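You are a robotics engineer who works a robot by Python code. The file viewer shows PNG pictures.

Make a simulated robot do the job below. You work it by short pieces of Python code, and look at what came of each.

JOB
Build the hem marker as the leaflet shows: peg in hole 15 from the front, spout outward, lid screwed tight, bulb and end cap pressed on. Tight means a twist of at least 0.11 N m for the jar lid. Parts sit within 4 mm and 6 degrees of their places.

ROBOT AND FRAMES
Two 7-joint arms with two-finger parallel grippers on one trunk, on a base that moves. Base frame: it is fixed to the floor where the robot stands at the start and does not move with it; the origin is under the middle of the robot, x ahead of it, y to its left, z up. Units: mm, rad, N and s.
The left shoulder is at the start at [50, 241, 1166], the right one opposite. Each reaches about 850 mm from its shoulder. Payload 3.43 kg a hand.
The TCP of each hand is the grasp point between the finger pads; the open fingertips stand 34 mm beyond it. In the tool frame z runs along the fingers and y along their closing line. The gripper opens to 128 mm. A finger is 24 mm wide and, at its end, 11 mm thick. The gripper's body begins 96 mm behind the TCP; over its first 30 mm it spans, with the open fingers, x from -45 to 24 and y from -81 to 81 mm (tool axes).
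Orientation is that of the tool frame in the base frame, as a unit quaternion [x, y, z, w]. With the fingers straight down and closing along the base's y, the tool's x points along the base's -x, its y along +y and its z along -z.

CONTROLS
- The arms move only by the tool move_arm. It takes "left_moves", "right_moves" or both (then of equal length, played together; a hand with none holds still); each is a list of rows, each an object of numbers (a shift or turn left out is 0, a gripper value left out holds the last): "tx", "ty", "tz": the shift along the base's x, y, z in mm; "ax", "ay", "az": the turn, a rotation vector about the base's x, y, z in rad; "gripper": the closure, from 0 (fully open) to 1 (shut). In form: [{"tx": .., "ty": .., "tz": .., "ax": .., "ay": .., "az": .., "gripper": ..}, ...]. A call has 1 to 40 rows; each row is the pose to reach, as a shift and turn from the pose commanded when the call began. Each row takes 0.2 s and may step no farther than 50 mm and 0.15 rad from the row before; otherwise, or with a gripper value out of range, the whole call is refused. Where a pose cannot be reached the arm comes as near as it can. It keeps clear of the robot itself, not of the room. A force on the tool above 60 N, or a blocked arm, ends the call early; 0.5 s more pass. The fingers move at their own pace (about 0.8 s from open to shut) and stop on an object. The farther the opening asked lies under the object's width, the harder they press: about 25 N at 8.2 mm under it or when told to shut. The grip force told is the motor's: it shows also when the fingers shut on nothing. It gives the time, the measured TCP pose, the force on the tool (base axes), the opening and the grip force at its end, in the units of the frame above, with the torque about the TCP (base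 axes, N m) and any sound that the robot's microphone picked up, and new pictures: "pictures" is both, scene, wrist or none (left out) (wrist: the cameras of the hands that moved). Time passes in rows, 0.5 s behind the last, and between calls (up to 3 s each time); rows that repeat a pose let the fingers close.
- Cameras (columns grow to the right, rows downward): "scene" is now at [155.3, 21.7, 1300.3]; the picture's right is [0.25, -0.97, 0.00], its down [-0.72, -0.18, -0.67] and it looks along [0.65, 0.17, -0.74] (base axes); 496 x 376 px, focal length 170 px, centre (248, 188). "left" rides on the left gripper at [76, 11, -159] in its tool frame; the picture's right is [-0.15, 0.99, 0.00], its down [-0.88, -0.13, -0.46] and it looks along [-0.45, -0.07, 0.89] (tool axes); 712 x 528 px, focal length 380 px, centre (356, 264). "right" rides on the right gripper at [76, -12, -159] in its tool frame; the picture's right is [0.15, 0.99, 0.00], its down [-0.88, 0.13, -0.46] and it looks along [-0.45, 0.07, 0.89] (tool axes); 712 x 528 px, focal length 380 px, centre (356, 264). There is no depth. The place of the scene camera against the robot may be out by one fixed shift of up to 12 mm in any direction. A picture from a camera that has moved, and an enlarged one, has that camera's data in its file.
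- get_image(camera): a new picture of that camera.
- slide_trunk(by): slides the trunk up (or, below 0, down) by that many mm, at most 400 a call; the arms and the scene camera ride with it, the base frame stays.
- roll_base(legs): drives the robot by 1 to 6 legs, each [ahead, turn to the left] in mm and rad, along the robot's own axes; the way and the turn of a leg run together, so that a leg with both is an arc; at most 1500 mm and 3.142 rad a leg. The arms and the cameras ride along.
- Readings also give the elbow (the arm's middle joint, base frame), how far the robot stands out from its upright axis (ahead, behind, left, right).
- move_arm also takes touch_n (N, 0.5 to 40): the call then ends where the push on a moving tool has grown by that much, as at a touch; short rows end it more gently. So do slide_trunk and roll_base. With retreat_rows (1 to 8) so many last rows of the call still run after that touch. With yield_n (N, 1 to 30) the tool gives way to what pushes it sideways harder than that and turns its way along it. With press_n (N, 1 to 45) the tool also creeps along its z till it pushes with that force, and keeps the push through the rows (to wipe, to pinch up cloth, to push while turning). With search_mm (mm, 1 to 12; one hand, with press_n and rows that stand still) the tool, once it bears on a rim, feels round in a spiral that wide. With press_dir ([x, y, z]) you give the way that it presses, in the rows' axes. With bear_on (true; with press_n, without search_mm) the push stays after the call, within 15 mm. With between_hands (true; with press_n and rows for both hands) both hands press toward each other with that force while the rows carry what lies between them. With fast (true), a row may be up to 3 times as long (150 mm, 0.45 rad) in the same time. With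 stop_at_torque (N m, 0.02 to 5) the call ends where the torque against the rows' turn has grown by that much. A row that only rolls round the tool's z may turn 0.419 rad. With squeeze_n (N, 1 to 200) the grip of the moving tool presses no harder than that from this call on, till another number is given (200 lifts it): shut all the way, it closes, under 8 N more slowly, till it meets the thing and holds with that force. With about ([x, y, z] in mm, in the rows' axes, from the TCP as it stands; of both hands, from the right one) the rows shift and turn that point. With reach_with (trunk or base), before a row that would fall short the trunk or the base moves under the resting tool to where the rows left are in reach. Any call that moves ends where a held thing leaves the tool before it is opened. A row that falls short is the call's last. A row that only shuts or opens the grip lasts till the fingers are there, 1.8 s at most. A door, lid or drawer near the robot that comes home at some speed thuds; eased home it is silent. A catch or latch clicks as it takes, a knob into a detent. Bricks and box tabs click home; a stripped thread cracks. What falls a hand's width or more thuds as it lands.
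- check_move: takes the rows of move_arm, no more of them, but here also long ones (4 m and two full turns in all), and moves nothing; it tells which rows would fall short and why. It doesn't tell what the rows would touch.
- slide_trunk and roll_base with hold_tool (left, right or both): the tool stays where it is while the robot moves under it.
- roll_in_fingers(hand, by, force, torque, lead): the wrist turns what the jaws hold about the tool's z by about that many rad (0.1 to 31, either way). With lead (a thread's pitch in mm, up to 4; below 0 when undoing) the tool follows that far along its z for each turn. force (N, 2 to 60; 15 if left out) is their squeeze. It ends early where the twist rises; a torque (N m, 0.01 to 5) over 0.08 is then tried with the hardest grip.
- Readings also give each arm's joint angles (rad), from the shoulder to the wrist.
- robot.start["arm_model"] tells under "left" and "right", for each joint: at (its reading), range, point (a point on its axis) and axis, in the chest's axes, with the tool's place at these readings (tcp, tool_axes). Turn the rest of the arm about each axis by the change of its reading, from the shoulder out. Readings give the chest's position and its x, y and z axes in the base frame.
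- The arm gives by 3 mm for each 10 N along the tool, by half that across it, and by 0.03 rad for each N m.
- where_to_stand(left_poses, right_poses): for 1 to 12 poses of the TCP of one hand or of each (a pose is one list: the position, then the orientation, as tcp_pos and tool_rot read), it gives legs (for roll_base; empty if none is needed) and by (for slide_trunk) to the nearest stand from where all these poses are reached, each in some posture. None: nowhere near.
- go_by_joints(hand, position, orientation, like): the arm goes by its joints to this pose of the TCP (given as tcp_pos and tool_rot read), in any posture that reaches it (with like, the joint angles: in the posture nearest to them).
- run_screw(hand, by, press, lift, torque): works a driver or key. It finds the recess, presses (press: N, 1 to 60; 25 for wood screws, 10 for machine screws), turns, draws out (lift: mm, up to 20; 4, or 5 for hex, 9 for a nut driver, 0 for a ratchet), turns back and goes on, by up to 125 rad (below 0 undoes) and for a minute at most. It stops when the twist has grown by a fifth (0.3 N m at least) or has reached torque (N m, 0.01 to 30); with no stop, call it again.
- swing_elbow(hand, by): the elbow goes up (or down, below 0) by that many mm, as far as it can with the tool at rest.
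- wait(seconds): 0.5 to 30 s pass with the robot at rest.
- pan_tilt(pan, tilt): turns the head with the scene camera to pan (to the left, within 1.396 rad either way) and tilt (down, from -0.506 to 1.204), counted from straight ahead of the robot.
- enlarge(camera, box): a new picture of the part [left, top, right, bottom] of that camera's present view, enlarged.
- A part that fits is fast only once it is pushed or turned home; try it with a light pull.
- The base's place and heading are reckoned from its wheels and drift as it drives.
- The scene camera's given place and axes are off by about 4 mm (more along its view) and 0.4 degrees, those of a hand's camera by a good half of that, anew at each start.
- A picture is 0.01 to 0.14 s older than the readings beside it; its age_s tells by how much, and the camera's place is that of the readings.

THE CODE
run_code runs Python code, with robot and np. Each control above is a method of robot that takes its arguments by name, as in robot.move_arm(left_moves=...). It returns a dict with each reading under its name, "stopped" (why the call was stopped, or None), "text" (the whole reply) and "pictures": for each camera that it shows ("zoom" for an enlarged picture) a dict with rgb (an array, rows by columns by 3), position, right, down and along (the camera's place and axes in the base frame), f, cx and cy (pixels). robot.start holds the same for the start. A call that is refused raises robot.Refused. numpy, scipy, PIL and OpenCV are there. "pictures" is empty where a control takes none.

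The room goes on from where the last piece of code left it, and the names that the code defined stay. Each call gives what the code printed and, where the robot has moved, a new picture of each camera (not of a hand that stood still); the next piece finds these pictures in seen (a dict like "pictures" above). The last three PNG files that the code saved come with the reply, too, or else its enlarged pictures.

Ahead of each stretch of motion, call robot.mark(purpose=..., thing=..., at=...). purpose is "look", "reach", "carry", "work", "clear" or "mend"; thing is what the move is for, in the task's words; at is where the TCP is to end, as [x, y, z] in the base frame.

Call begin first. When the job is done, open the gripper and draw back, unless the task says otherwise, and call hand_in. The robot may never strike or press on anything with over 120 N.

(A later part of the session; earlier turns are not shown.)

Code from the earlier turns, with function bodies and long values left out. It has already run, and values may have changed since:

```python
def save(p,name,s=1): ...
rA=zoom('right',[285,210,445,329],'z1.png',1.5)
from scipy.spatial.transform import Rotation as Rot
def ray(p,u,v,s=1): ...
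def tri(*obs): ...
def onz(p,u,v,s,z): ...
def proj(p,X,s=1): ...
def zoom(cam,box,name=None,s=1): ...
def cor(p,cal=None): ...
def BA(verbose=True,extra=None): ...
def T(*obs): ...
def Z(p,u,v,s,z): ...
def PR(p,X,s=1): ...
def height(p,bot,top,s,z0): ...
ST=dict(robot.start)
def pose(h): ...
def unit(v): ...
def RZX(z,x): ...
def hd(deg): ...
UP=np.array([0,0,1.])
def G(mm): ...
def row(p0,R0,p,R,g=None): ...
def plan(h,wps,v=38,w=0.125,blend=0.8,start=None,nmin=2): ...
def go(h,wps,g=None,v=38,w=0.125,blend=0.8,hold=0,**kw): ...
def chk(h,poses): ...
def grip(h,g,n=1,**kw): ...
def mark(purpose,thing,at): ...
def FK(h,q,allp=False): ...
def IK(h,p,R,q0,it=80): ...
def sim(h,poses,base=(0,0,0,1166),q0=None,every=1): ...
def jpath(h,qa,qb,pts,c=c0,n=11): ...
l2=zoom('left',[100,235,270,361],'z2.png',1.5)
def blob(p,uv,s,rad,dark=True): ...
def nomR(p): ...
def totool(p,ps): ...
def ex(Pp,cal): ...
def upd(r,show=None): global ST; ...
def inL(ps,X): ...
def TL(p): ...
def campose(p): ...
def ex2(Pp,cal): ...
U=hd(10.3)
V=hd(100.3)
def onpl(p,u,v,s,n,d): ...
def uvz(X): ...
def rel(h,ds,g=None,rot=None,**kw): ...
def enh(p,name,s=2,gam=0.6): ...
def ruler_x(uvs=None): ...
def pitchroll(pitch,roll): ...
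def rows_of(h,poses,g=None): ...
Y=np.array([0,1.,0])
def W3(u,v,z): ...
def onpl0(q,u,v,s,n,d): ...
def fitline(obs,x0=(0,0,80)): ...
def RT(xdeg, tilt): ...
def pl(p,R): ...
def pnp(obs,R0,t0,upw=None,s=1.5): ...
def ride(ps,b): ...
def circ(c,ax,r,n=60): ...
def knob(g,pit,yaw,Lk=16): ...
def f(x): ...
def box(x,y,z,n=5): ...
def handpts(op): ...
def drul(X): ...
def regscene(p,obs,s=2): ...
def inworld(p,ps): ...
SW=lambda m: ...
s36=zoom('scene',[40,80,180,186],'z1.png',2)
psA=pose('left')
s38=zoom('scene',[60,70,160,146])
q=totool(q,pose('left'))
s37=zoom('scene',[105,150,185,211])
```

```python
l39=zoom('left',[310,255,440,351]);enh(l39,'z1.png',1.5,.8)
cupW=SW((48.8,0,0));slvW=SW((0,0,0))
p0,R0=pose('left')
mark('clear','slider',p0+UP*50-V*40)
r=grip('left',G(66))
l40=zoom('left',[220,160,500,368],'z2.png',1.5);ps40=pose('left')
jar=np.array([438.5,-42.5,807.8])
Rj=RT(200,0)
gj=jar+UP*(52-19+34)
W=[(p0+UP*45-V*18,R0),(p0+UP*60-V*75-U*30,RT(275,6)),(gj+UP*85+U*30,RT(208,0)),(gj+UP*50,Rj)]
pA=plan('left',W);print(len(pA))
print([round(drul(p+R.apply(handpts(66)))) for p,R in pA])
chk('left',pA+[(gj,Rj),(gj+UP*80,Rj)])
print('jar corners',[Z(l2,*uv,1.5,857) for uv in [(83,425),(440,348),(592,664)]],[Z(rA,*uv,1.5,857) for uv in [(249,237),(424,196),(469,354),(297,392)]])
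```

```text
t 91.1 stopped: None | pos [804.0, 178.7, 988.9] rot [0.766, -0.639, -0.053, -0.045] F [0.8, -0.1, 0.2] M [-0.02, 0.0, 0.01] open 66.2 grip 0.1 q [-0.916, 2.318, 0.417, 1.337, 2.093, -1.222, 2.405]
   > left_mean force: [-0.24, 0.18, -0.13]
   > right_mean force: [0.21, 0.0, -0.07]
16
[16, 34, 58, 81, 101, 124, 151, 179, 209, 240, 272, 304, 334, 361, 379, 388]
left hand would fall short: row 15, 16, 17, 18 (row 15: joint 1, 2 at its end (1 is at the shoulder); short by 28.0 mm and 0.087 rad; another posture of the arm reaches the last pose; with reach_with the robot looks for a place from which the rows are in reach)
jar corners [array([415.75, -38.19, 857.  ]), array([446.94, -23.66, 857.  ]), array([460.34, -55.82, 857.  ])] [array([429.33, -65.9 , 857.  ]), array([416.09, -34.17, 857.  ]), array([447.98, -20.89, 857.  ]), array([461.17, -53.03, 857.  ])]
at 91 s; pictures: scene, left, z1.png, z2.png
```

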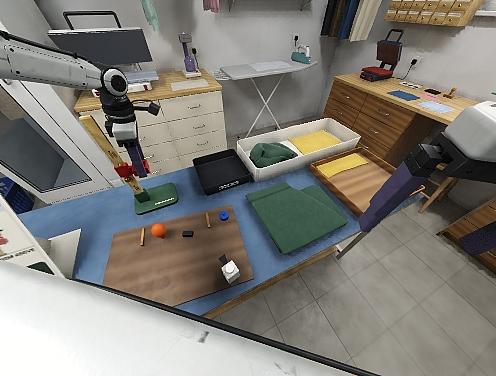

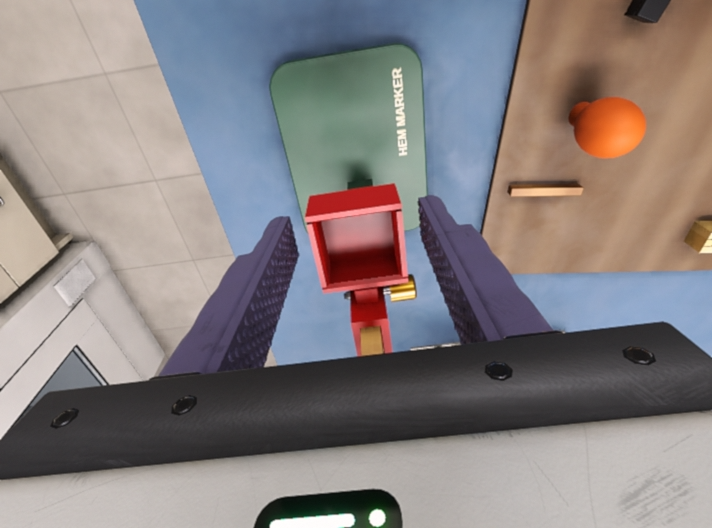

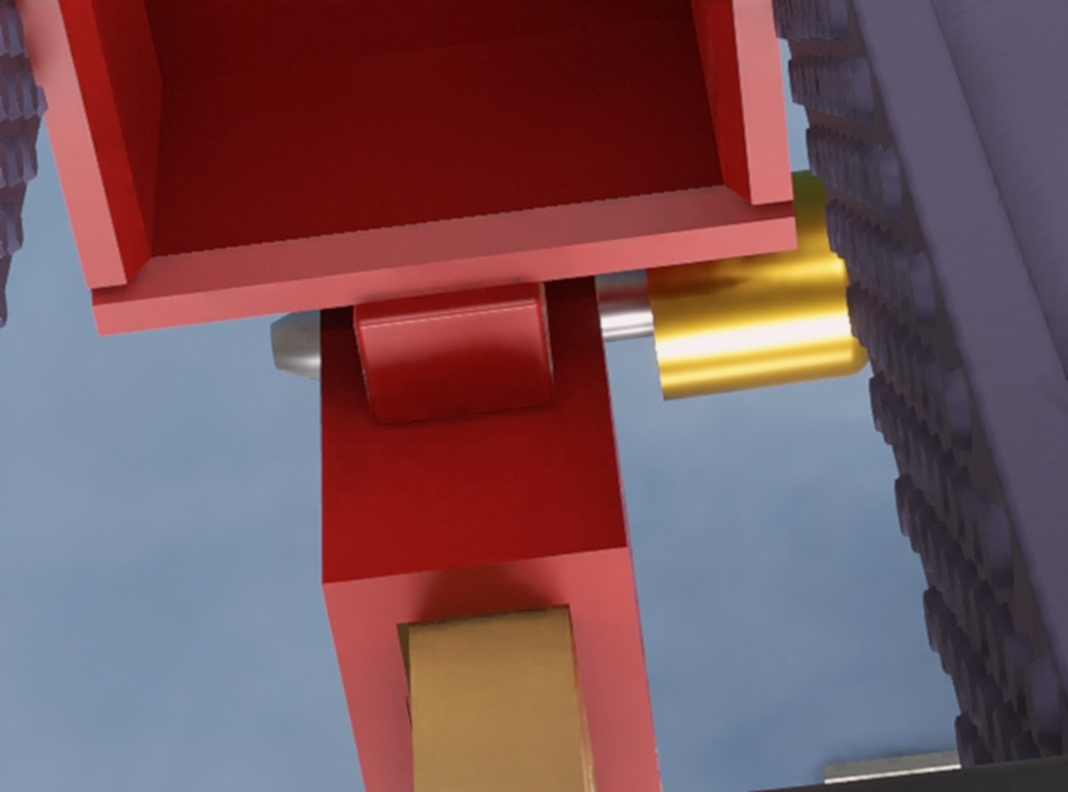

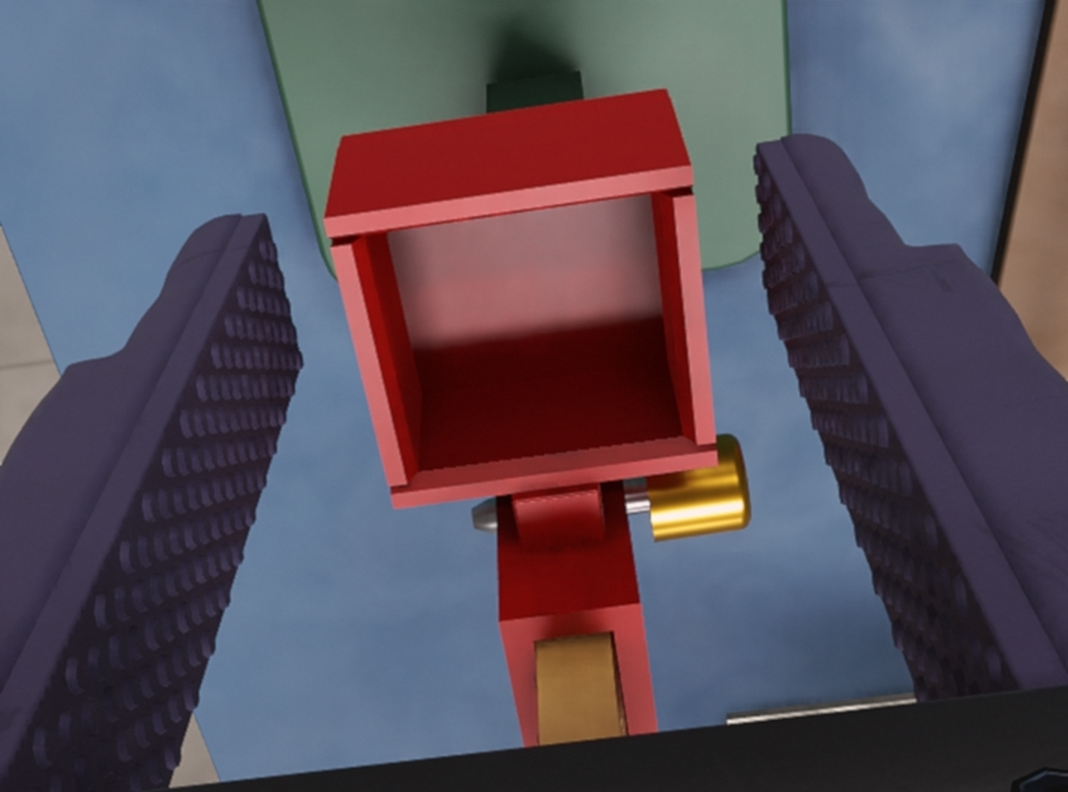

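```python
print('peg tip y',Z(TL(l39),272,344,1.5,49),'knob',Z(TL(l39),665,400,1.5,45),'sleeve',Z(TL(l39),322,583,1.5,6.6),Z(TL(l39),627,546,1.5,6.6))
BASE=(147.7,1.0,-0.506,1227.3);Rb=Rot.from_euler('z',BASE[2]);cb=np.array([BASE[0],BASE[1],BASE[3]])
def IKw(p,R,q0,it=60): return IK('left',Rb.inv().apply(np.array(p)-cb),Rb.inv()*R,q0,it)
def FKw(q):
    p,R,pts,_=FK('left',q,True);return cb+Rb.apply(p),Rb*Rot.from_matrix(R),cb+Rb.apply(pts)
Rj=RT(202.5,0)
for wp in ([560,195,1020],[585,230,1020],[540,170,1000]):
    qa,e,er=IKw(wp,RT(250,0),[-0.3,1.8,0.3,2.2,1.8,-1.5,2.5],9);print('qa',qa,e,er)
    qb,e,er=IKw(gj+UP*85,Rj,[1.5,0.6,-1.5,2.2,1.5,-1.5,2.3],12);print('qb',qb,e,er)
    for t in np.linspace(0,1,7):
        p,R,pts=FKw(qa+(qb-qa)*t);print('  ',p,R.apply([0,0,1]),pts[3])
```

```text
peg tip y [-50.21 -15.83  49.  ] knob [-56.94  13.5   45.  ] sleeve [-42.54  -9.99   6.6 ] [-42.44   9.49   6.6 ]
qa [-0.17  1.22  0.47  2.42  1.54 -2.01  2.46] 2.0880164211077443 0.008836942347568728
qb [ 1.47  0.6  -1.61  2.37  1.45 -1.56  2.67] 3.074277920629802e-13 4.594190781209325e-16
   [ 560.52  193.51 1020.01] [ 0.   -0.01 -1.  ] [ 451.85  444.62 1127.85]
   [ 547.01  130.55 1000.14] [-0.07 -0.14 -0.99] [ 473.31  416.19 1096.64]
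   [525.2   63.25 993.12] [-0.13 -0.23 -0.96] [ 504.67  377.34 1079.03]
   [494.68   4.35 993.23] [-0.18 -0.25 -0.95] [ 540.87  331.67 1080.01]
   [461.35 -35.67 991.08] [-0.19 -0.22 -0.96] [ 575.74  283.7  1101.7 ]
   [437.64 -51.33 979.54] [-0.13 -0.12 -0.98] [ 603.1   238.1  1143.21]
   [438.5 -42.5 959.8] [ 0.  0. -1.] [ 617.66  198.98 1201.03]
qa [-0.34  1.19  0.67  2.32  1.5  -2.01  2.27] 6.96283950868485 0.029446203491764487
qb [ 1.47  0.6  -1.61  2.37  1.45 -1.56  2.67] 3.074277920629802e-13 4.594190781209325e-16
   [ 587.84  225.11 1020.17] [ 0.01 -0.02 -1.  ] [ 432.54  453.07 1124.13]
   [574.01 152.49 994.78] [-0.06 -0.17 -0.98] [ 455.05  423.92 1088.85]
   [549.86  72.53 987.1 ] [-0.12 -0.27 -0.96] [ 489.56  383.28 1067.93]
   [513.47   2.37 990.31] [-0.18 -0.3  -0.94] [ 530.32  335.16 1067.69]
   [471.61 -43.65 991.58] [-0.2  -0.25 -0.95] [ 570.03  284.82 1090.99]
   [440.28 -58.43 980.85] [-0.14 -0.15 -0.98] [ 601.27  237.8  1136.87]
   [438.5 -42.5 959.8] [ 0.  0. -1.] [ 617.66  198.98 1201.03]
qa [-0.11  1.27  0.28  2.49  1.51 -1.9   2.58] 1.6077746776921858e-13 7.440115369466693e-16
qb [ 1.47  0.6  -1.61  2.37  1.45 -1.56  2.67] 3.074277920629802e-13 4.594190781209325e-16
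   [ 540.  170. 1000.] [ 0. -0. -1.] [ 460.94  443.45 1138.99]
   [525.36 114.82 985.68] [-0.07 -0.13 -0.99] [ 479.81  417.09 1107.  ]
   [504.86  55.98 981.71] [-0.14 -0.21 -0.97] [ 508.87  379.7  1087.96]
   [478.52   4.29 983.35] [-0.18 -0.24 -0.95] [ 543.21  334.78 1086.96]
   [451.4  -31.58 982.94] [-0.19 -0.2  -0.96] [ 576.78  286.72 1106.34]
   [433.87 -47.2  974.73] [-0.13 -0.12 -0.98] [ 603.39  240.09 1145.46]
   [438.5 -42.5 959.8] [ 0.  0. -1.] [ 617.66  198.98 1201.03]
at 91 s; pictures: none, as the robot has not moved
```

```python
p0,R0=pose('left')
for via in ([560,150,1000],[560,190,1000],[570,230,990],[540,190,970]):
    W=[(p0+UP*42-V*15,R0),(p0+UP*55-V*45-U*70,RT(275,6)),(np.array(via,float),RT(225,0)),(gj+UP*85+U*40+V*40,RT(205,0)),(gj+UP*50,Rj)]
    pA=plan('left',W);print(via,len(pA),min(round(drul(p+R.apply(handpts(66)))) for p,R in pA[1:]))
    chk('left',pA+[(gj,Rj),(gj+UP*80,Rj)])
```

```text
[560, 150, 1000] 18 28
left hand would fall short: row 17, 18, 19, 20 (row 17: joint 1, 2 at its end (1 is at the shoulder); short by 15.0 mm and 0.017 rad; another posture of the arm reaches the last pose; with reach_with the robot looks for a place from which the rows are in reach)
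[560, 190, 1000] 19 28
left hand would fall short: row 18, 19, 20, 21 (row 18: joint 1, 2 at its end (1 is at the shoulder); short by 17.0 mm and 0.017 rad; another posture of the arm reaches the last pose; with reach_with the robot looks for a place from which the rows are in reach)
[570, 230, 990] 20 28
every row is in reach
[540, 190, 970] 19 27
left hand would fall short: row 13, 14, 18, 19, 20, 21 (row 13: joint 4 at its end (1 is at the shoulder); short by 36.0 mm and 0.07 rad; another posture of the arm reaches the last pose; with reach_with the robot looks for a place from which the rows are in reach)
at 91 s; pictures: scene
```

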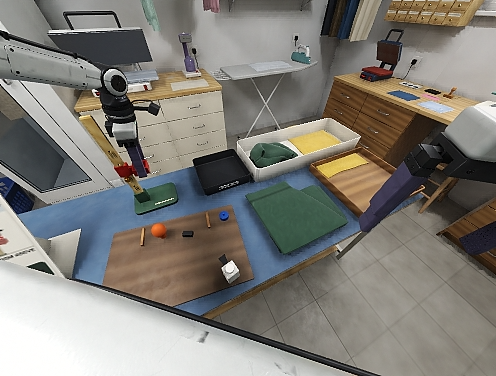

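```python
W=[(p0+UP*42-V*15,R0),(p0+UP*55-V*45-U*70,RT(275,6)),(np.array([570,235,990.]),RT(225,0)),(gj+UP*85+U*40+V*40,RT(205,0)),(gj+UP*60,Rj)]
pA=plan('left',W)
c=chk('left',pA+[(gj,Rj)])
if 'every row' in c['text']:
    mark('reach','jar',gj)
    r=go('left',W,g=G(60),hold=1,pictures='wrist')
    print(gj+UP*60,ST['left_elbow'],ST['chest position'])
    l41=zoom('left',[260,130,460,278],'z1.png',1.5)
```

```text
every row is in reach
t 95.8 stopped: None | pos [440.4, -43.9, 936.5] rot [-0.197, 0.98, 0.001, -0.002] F [-1.7, -0.1, -0.7] M [0.01, 0.0, -0.02] open 60.4 grip 0.0 q [1.129, 0.59, -1.368, 2.351, 1.274, -1.785, 2.595]
[438.5 -42.5 934.8] [600.7, 203.3, 1114.2] [148.3, 0.4, 1225.0]
at 96 s; pictures: scene, left, z1.png
```

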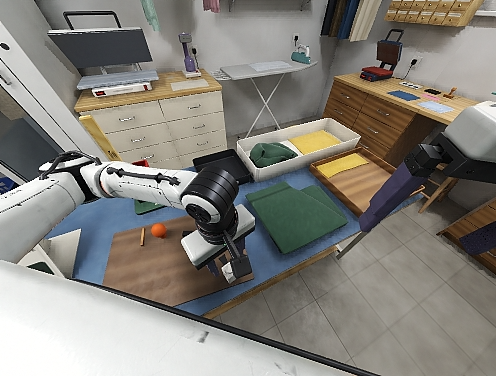

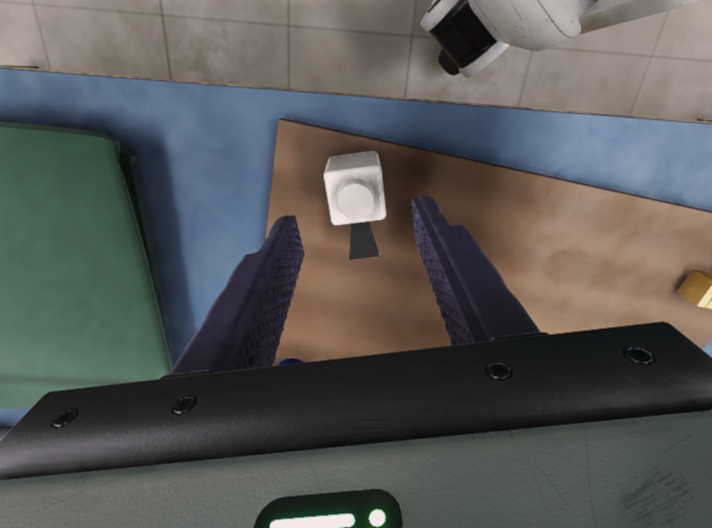

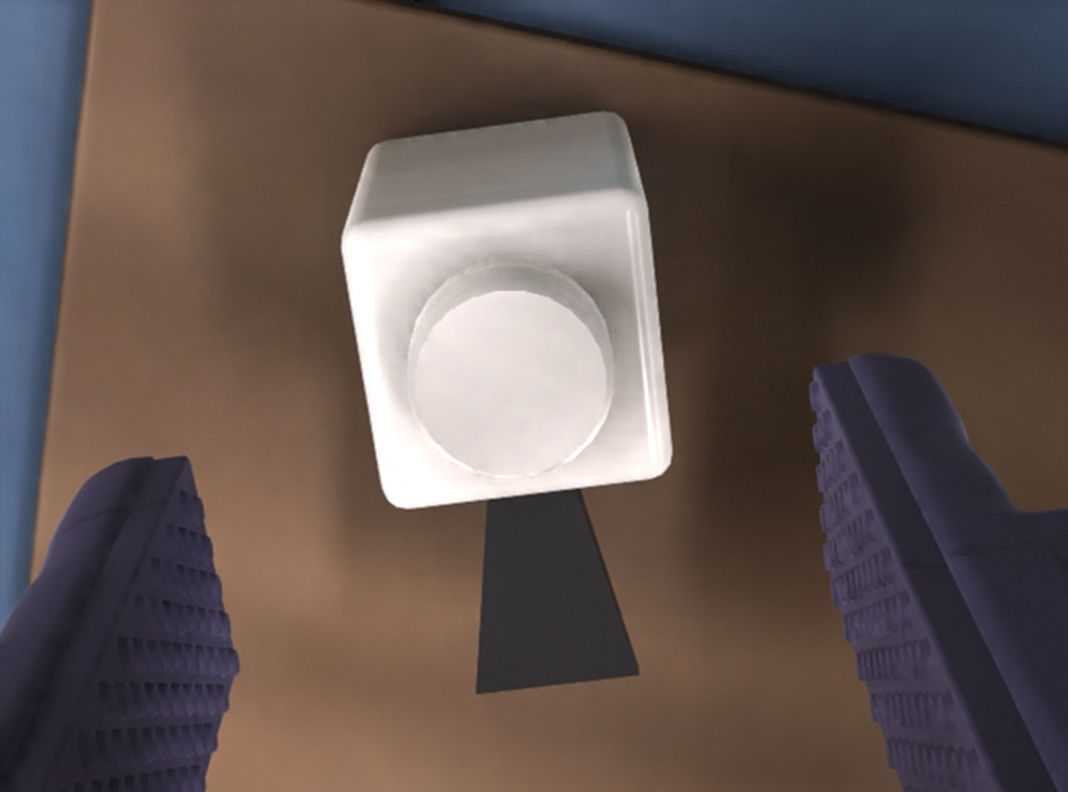

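```python
t=Z(TL(l41),510,384,1.5,66.5);print(t,np.linalg.norm(Z(TL(l41),413,388,1.5,66.5)-Z(TL(l41),607,380,1.5,66.5)))
e=[Z(TL(l41),*uv,1.5,78.5) for uv in [(344,262),(382,485),(650,222),(671,445),(415,509),(650,480)]];print(e)
sp=[Z(TL(l41),*uv,1.5,86) for uv in [(476,694),(639,674)]];print(sp)
yaw=np.mean([np.arctan2((e[0]-e[1])[1],(e[0]-e[1])[0]),np.arctan2((e[2]-e[3])[1],(e[2]-e[3])[0])]);print(np.degrees(yaw))
p0,R0=pose('left');d=R0.apply([t[0],t[1],66.5-6])
a=R0.apply([0,0,yaw])
r=rel('left',[d*[.7,.7,.2],d*[1,1,.55],d*[1,1,.85],d,d],rot=a,pictures='wrist')
l42=zoom('left',[250,165,470,328],'z1.png',1.5)
```

```text
[ 4.61 -0.05 66.5 ] 22.019932362869216
[array([ 18.14, -17.64,  78.5 ]), array([ -9.56, -17.98,  78.5 ]), array([17.69, 18.09, 78.5 ]), array([-9.47, 17.58, 78.5 ]), array([-13.22, -14.49,  78.5 ]), array([-13.57,  14.56,  78.5 ])]
[array([-42.99, -11.58,  86.  ]), array([-43.13,  10.19,  86.  ])]
0.8895098489941212
t 97.0 stopped: None | pos [434.8, -45.2, 875.7] rot [-0.188, 0.982, -0.001, -0.001] F [-0.1, -0.3, 0.0] M [0.02, 0.03, 0.01] open 60.4 grip 0.0 q [1.016, 0.6, -1.484, 2.293, 1.075, -1.689, 2.529]
at 97 s; pictures: scene, left, z1.png
```

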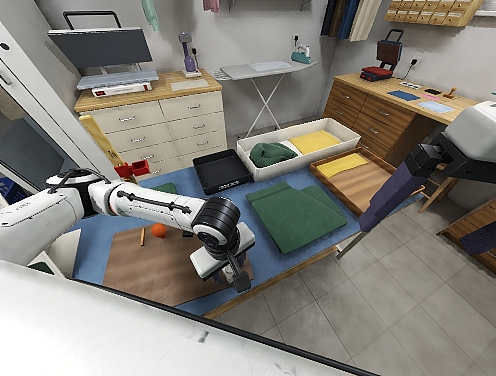

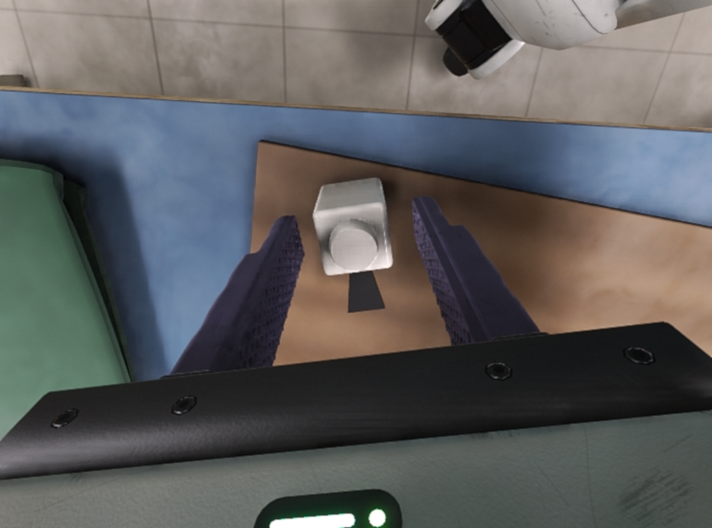

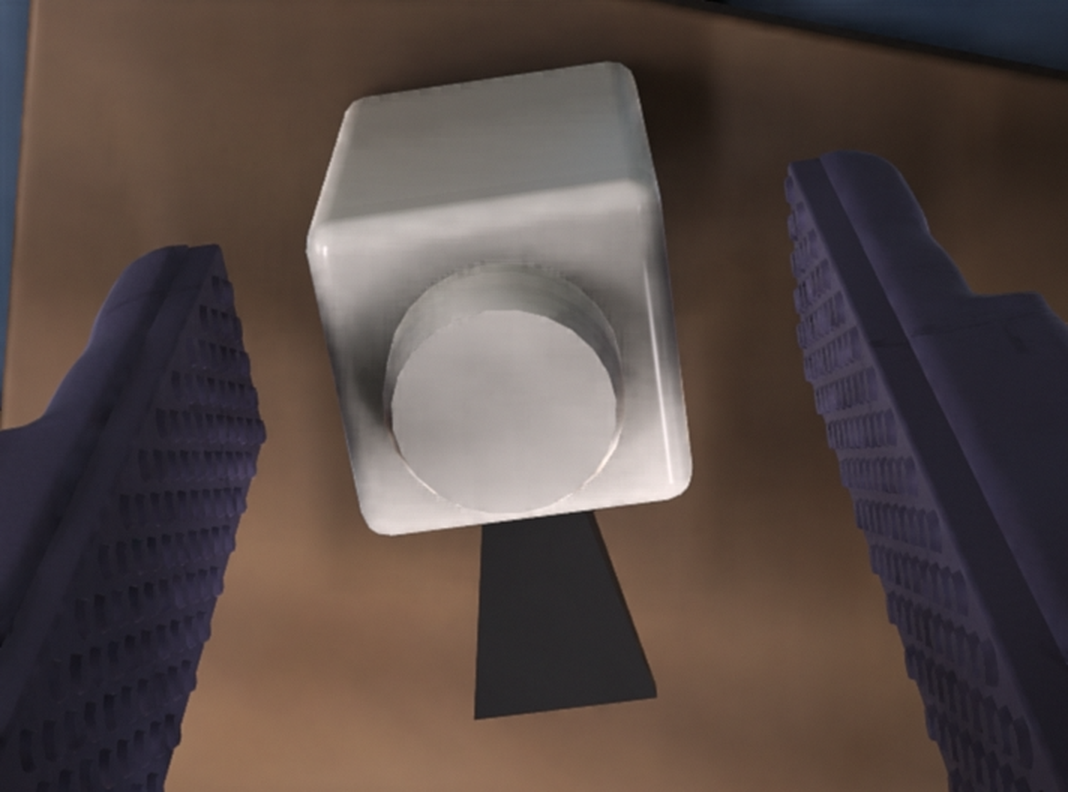

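```python
t=Z(TL(l42),504,411,1.5,6);print(t)
p0,R0=pose('left');d=R0.apply([0,t[1],0])
r=rel('left',[d]*4,g=1.0)
l43=zoom('left',[250,165,470,328],'z1.png',1.5)
p0,R0=pose('left');rtop=W3(823,88.5,1153)
Rc=RT(100.3,0);tc=W3(822.6,39.3,977+10+67.5)
W=[(p0+UP*70,R0),(tc-V*90-U*110+UP*15,RT(125,0)),(tc-V*25+UP*15,Rc),(tc,Rc)]
pA=plan('left',W);jp=box((-48,18),(-18,18),(6,67.5))
print([(round(drul(p+R.apply(handpts(36)))),round(p[2]-67.5)) for p,R in pA])
c=chk('left',pA+[(tc-UP*35,Rc)])
if 'every row' in c['text']:
    mark('carry','jar',tc-UP*33)
    r=go('left',W,hold=1,pictures='wrist')
    l44=zoom('left',[250,130,470,293],'z2.png',1.5)
    s44=zoom('scene',[95,130,175,191],'z3.png',2)
    print(uvz(pose('left')[0]),(pose('left')[1]*Rc.inv()).as_rotvec(degrees=True))
```

```text
[ 0.64 -1.22  6.  ]
t 98.1 stopped: None | pos [436.1, -45.9, 874.7] rot [-0.188, 0.982, -0.001, -0.002] F [0.6, -0.5, 1.0] M [-0.01, -0.01, 0.01] open 35.0 grip 25.3 q [1.012, 0.597, -1.485, 2.288, 1.07, -1.688, 2.527]
   > left_mean force: [0.23, -0.13, -0.11]
   > right_mean force: [-0.12, 0.14, 0.15]
[(390, 827), (385, 858), (371, 881), (348, 895), (318, 906), (285, 917), (253, 928), (222, 939), (194, 950), (168, 961), (145, 972), (121, 983), (95, 993), (73, 1000), (59, 1002), (54, 1002), (42, 999), (23, 992), (12, 987)]
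every row is in reach
t 102.3 stopped: None | pos [803.6, 186.9, 1055.5] rot [0.642, 0.767, 0.0, 0.002] F [-0.3, 0.2, -0.9] M [-0.02, -0.01, -0.02] open 35.0 grip 24.7 q [1.431, 1.148, -1.147, 1.368, 1.452, -1.845, -0.696]
[ 824.07   40.2  1055.5 ] [-0.15 -0.18 -0.16]
at 102 s; pictures: scene, left, z1.png, z2.png, z3.png
```

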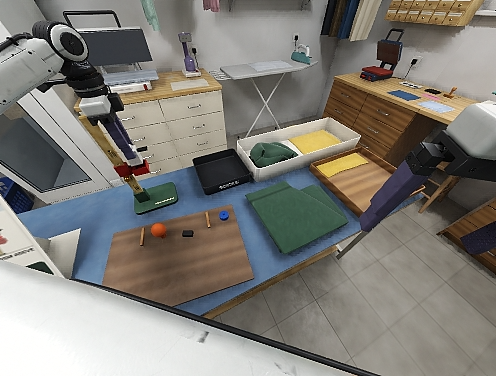

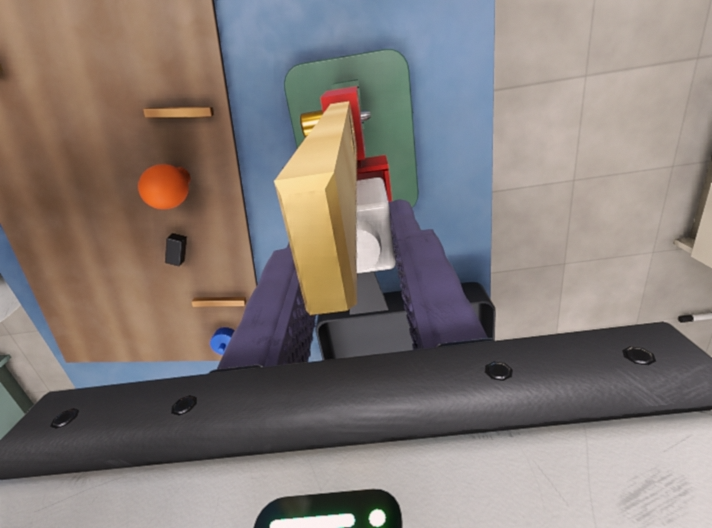

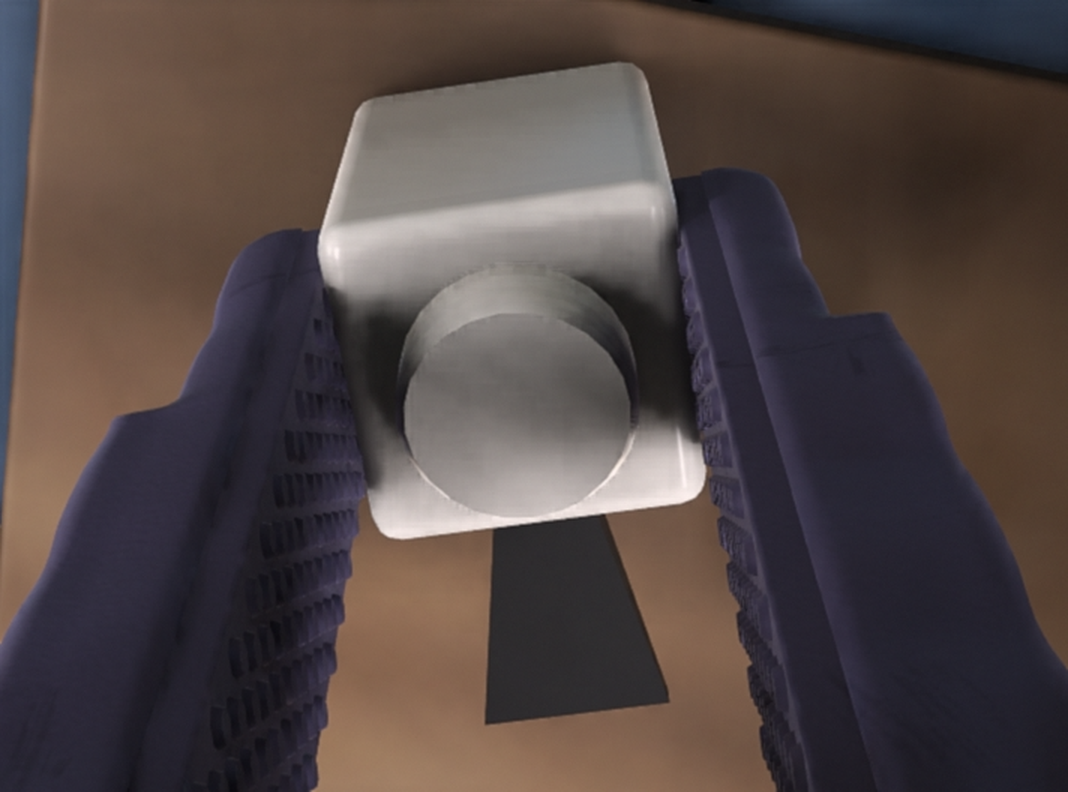

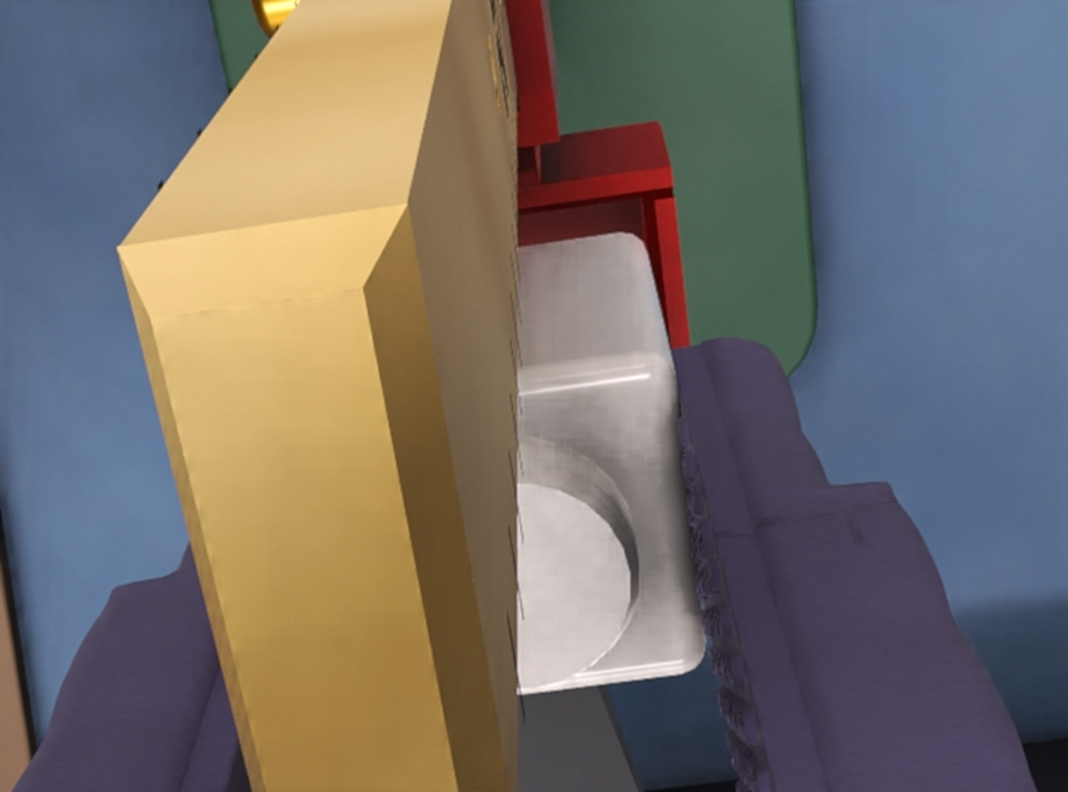

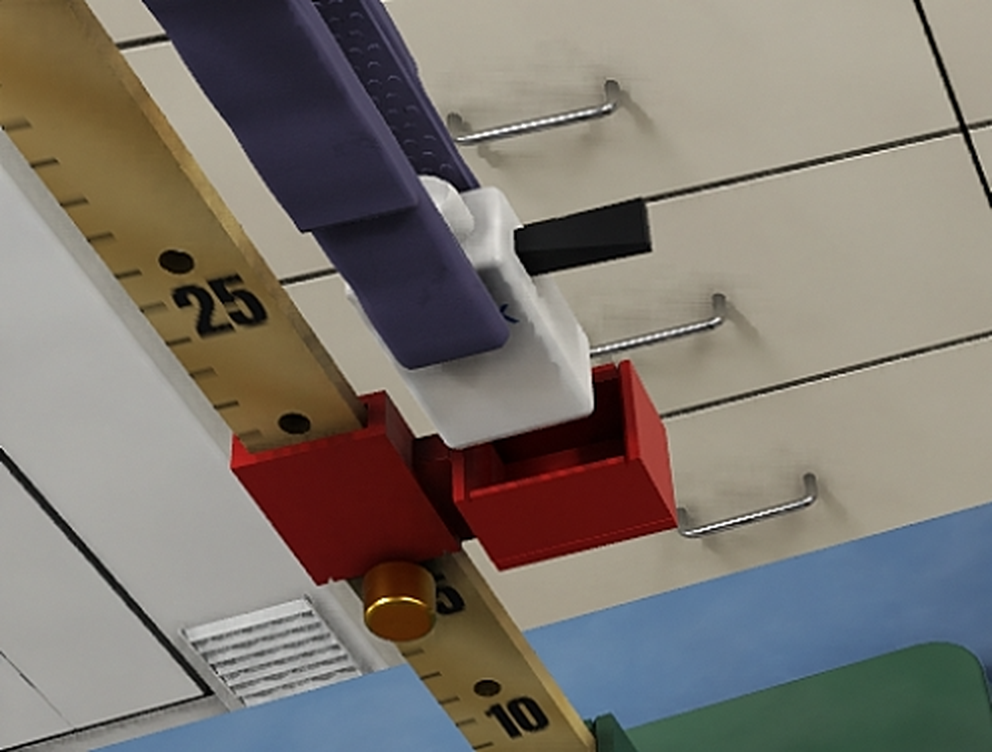

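```python
c1=Z(TL(l44),672,167,1.5,78);c2=Z(TL(l44),659,121,1.5,104);jc=Z(TL(l43),517,415,1.5,5.5);print(c1,c2,jc)
print('ruler top',[Z(TL(l44),*uv,1.5,-92.5) for uv in [(118,248),(408,203)]])
off=np.r_[(c1[:2]*.7+c2[:2]*.3)-22.4-jc[:2],0];print(off)
p0,R0=pose('left');d=R0.apply(off)
if np.linalg.norm(off)<5:
    r=rel('left',[d-UP*z for z in (2,6,9,11,13,16,20,24,28,31,33,35,37,39)],touch_n=3,pictures='wrist')
    print(uvz(pose('left')[0]),uvz(ST['left_ft_force']))
    s45=zoom('scene',[95,130,175,191],'z1.png',2)
    s46=zoom('scene',[20,60,160,166],'z2.png',2)
```

```text
[21.51 22.6  78.  ] [ 22.17  22.8  104.  ] [ 0.27 -0.01  5.5 ]
ruler top [array([ 59.72,  -5.36, -92.5 ]), array([ 59.82,   4.87, -92.5 ])]
[-0.96  0.26  0.  ]
t 105.4 stopped: stopped in row 13 (left hand): the force on the tool changed by as much as was asked; the commanded pose now lies on the row's line, as far along as the tool got | pos [801.9, 185.1, 1022.4] rot [0.642, 0.767, 0.001, 0.002] F [0.0, 0.1, 0.8] M [0.08, 0.01, -0.01] open 35.0 grip 25.5 q [1.358, 1.159, -1.157, 1.389, 1.445, -1.766, -0.686]
[ 822.07   38.74 1022.4 ] [0.02 0.1  0.8 ]
at 105 s; pictures: scene, left, z1.png, z2.png
```

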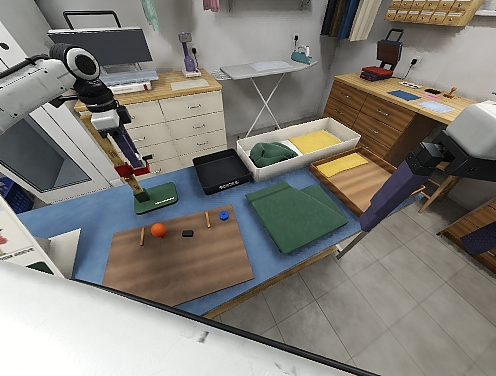

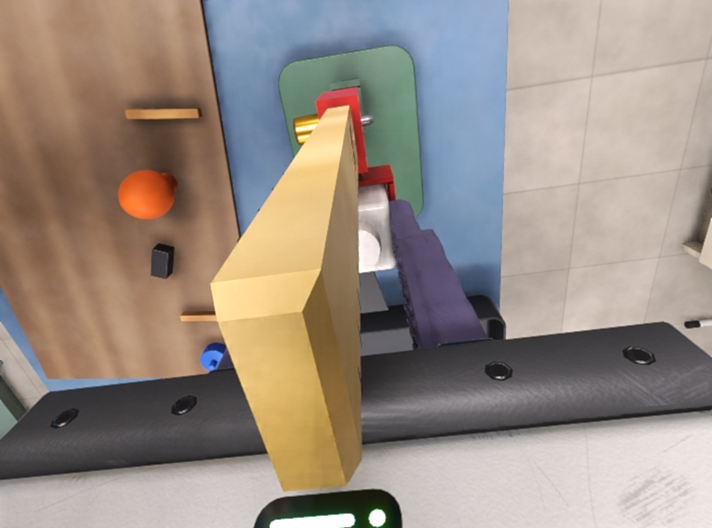

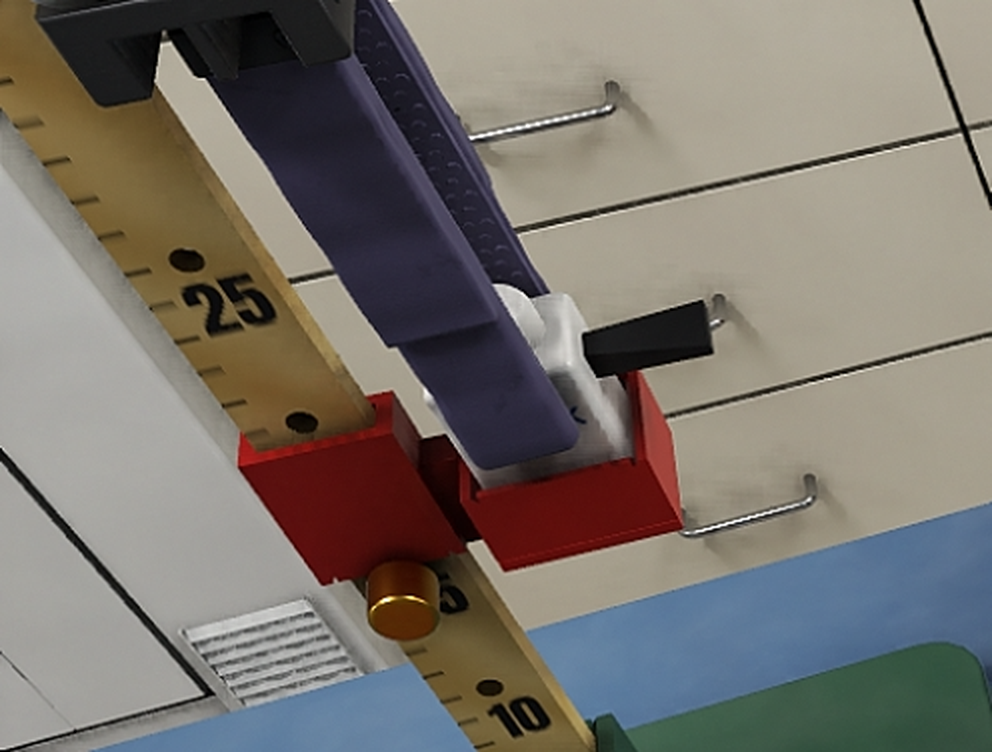

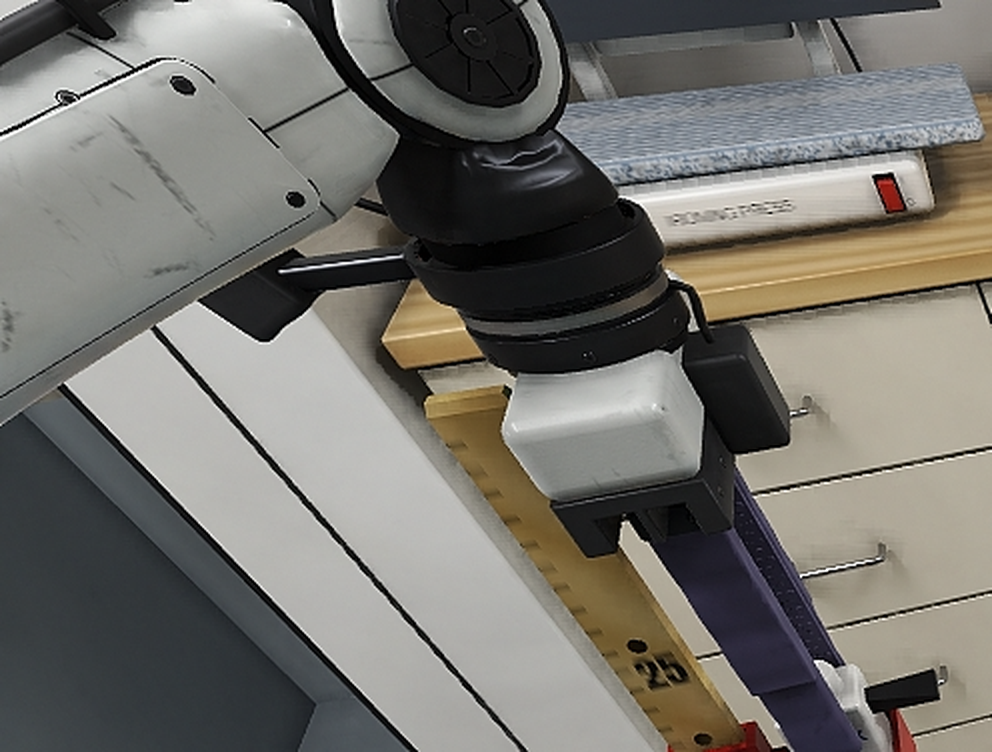

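```python
p0,R0=pose('left');jarW=p0+R0.apply(jc);print('neck top',uvz(jarW))
mark('clear','jar',p0+UP*45-V*20)
r=grip('left',G(54))
lid=np.array([638.5,-55,808.]);Rl=RT(145.3,-6)
gl=lid+UP*4.5-Rl.apply([0,0,34])
W=[(p0+UP*45-V*3,R0),(p0+UP*52-V*55-U*15,RT(103,-2)),(gl+UP*110+U*20+V*20,RT(140,-6)),(gl+UP*42,Rl)]
pA=plan('left',W,blend=0.5)
print([(round(drul(p+R.apply(handpts(54)))),uvz(p+R.apply([0,0,34])).round()) for p,R in pA[:7]])
c=chk('left',pA+[(gl,Rl)])
if 'every row' in c['text']:
    mark('reach','lid',gl)
    r=go('left',W,blend=0.5,hold=1,pictures='wrist')
    l47=zoom('left',[275,130,435,249],'z1.png',1.5)
    s47=zoom('scene',[95,130,175,191],'z2.png',2)
```

```text
neck top [ 822.09   38.99 1016.9 ]
t 106.1 stopped: None | pos [801.9, 184.3, 1022.9] rot [0.642, 0.767, 0.002, 0.002] F [0.3, -0.4, 0.4] M [0.0, 0.02, -0.01] open 54.0 grip 0.1 q [1.358, 1.157, -1.157, 1.391, 1.443, -1.768, -0.682]
   > left_mean force: [0.12, 0.54, 0.28]
   > right_mean force: [0.22, 0.12, 0.25]
[(15, array([ 822.,   36., 1008.])), (31, array([ 818.,   23., 1032.])), (62, array([ 808.,   -6., 1037.])), (61, array([ 788.,  -29., 1027.])), (66, array([ 764.,  -49., 1010.])), (92, array([740., -68., 993.])), (122, array([715., -87., 976.]))]
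every row is in reach
t 109.1 stopped: None | pos [642.6, -57.3, 888.6] rot [0.298, 0.953, 0.017, -0.052] F [0.5, 0.4, 0.7] M [-0.03, -0.02, 0.0] open 54.0 grip 0.0 q [1.19, 0.656, -1.354, 1.616, 1.351, -1.635, 0.831]
at 109 s; pictures: scene, left, z1.png, z2.png
```

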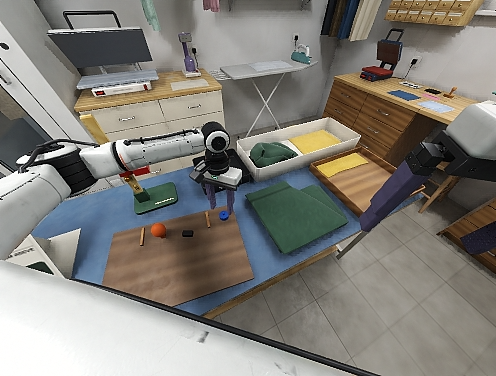

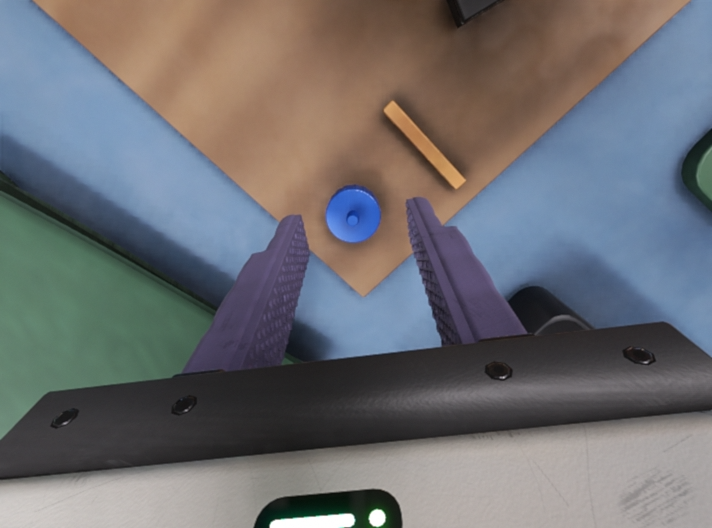

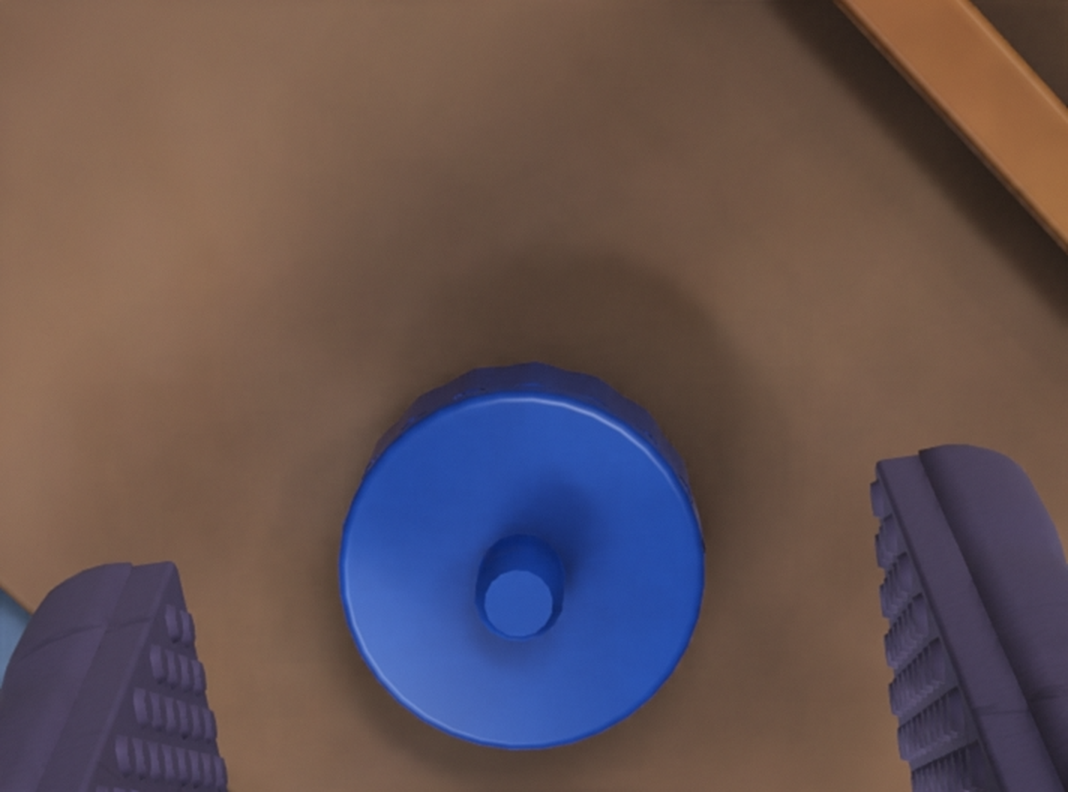

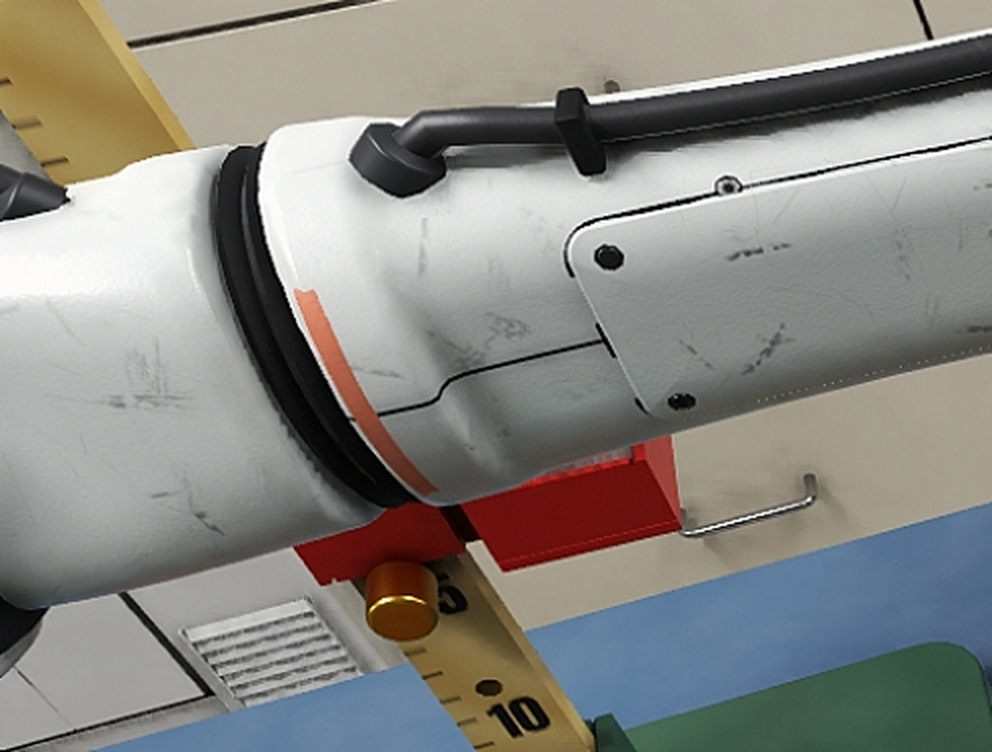

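```python
ps=pose('left');lw=inworld(l47,ps)
for z in (820,822,824): print(onz(lw,522,570,1.5,z),np.linalg.norm(onz(lw,339,570,1.5,z)-onz(lw,706,570,1.5,z)))
lid=onz(lw,522,570,1.5,822);lid[2]=808
gl=lid+UP*4.5-Rl.apply([0,0,34]);d=gl-ps[0];print(d)
r=rel('left',[d*[.7,.7,.25],d*[1,1,.6],d*[1,1,.88],d,d],g=G(46),pictures='wrist')
l48=zoom('left',[275,175,435,294],'z1.png',1.5)
s48=zoom('scene',[204,198,244,228],'z2.png',2)
```

```text
[638.68 -57.92 820.  ] 34.28428971444912
[638.37 -57.56 822.  ] 33.988393892566855
[638.05 -57.21 824.  ] 33.69249807068466
[ -1.31  -2.29 -42.29]
t 110.4 stopped: None | pos [641.8, -58.3, 845.9] rot [0.298, 0.953, 0.013, -0.052] F [0.0, 0.0, 0.6] M [0.03, -0.02, 0.0] open 45.9 grip 0.0 q [1.119, 0.637, -1.379, 1.559, 1.293, -1.552, 0.799]
at 110 s; pictures: scene, left, z1.png, z2.png
```

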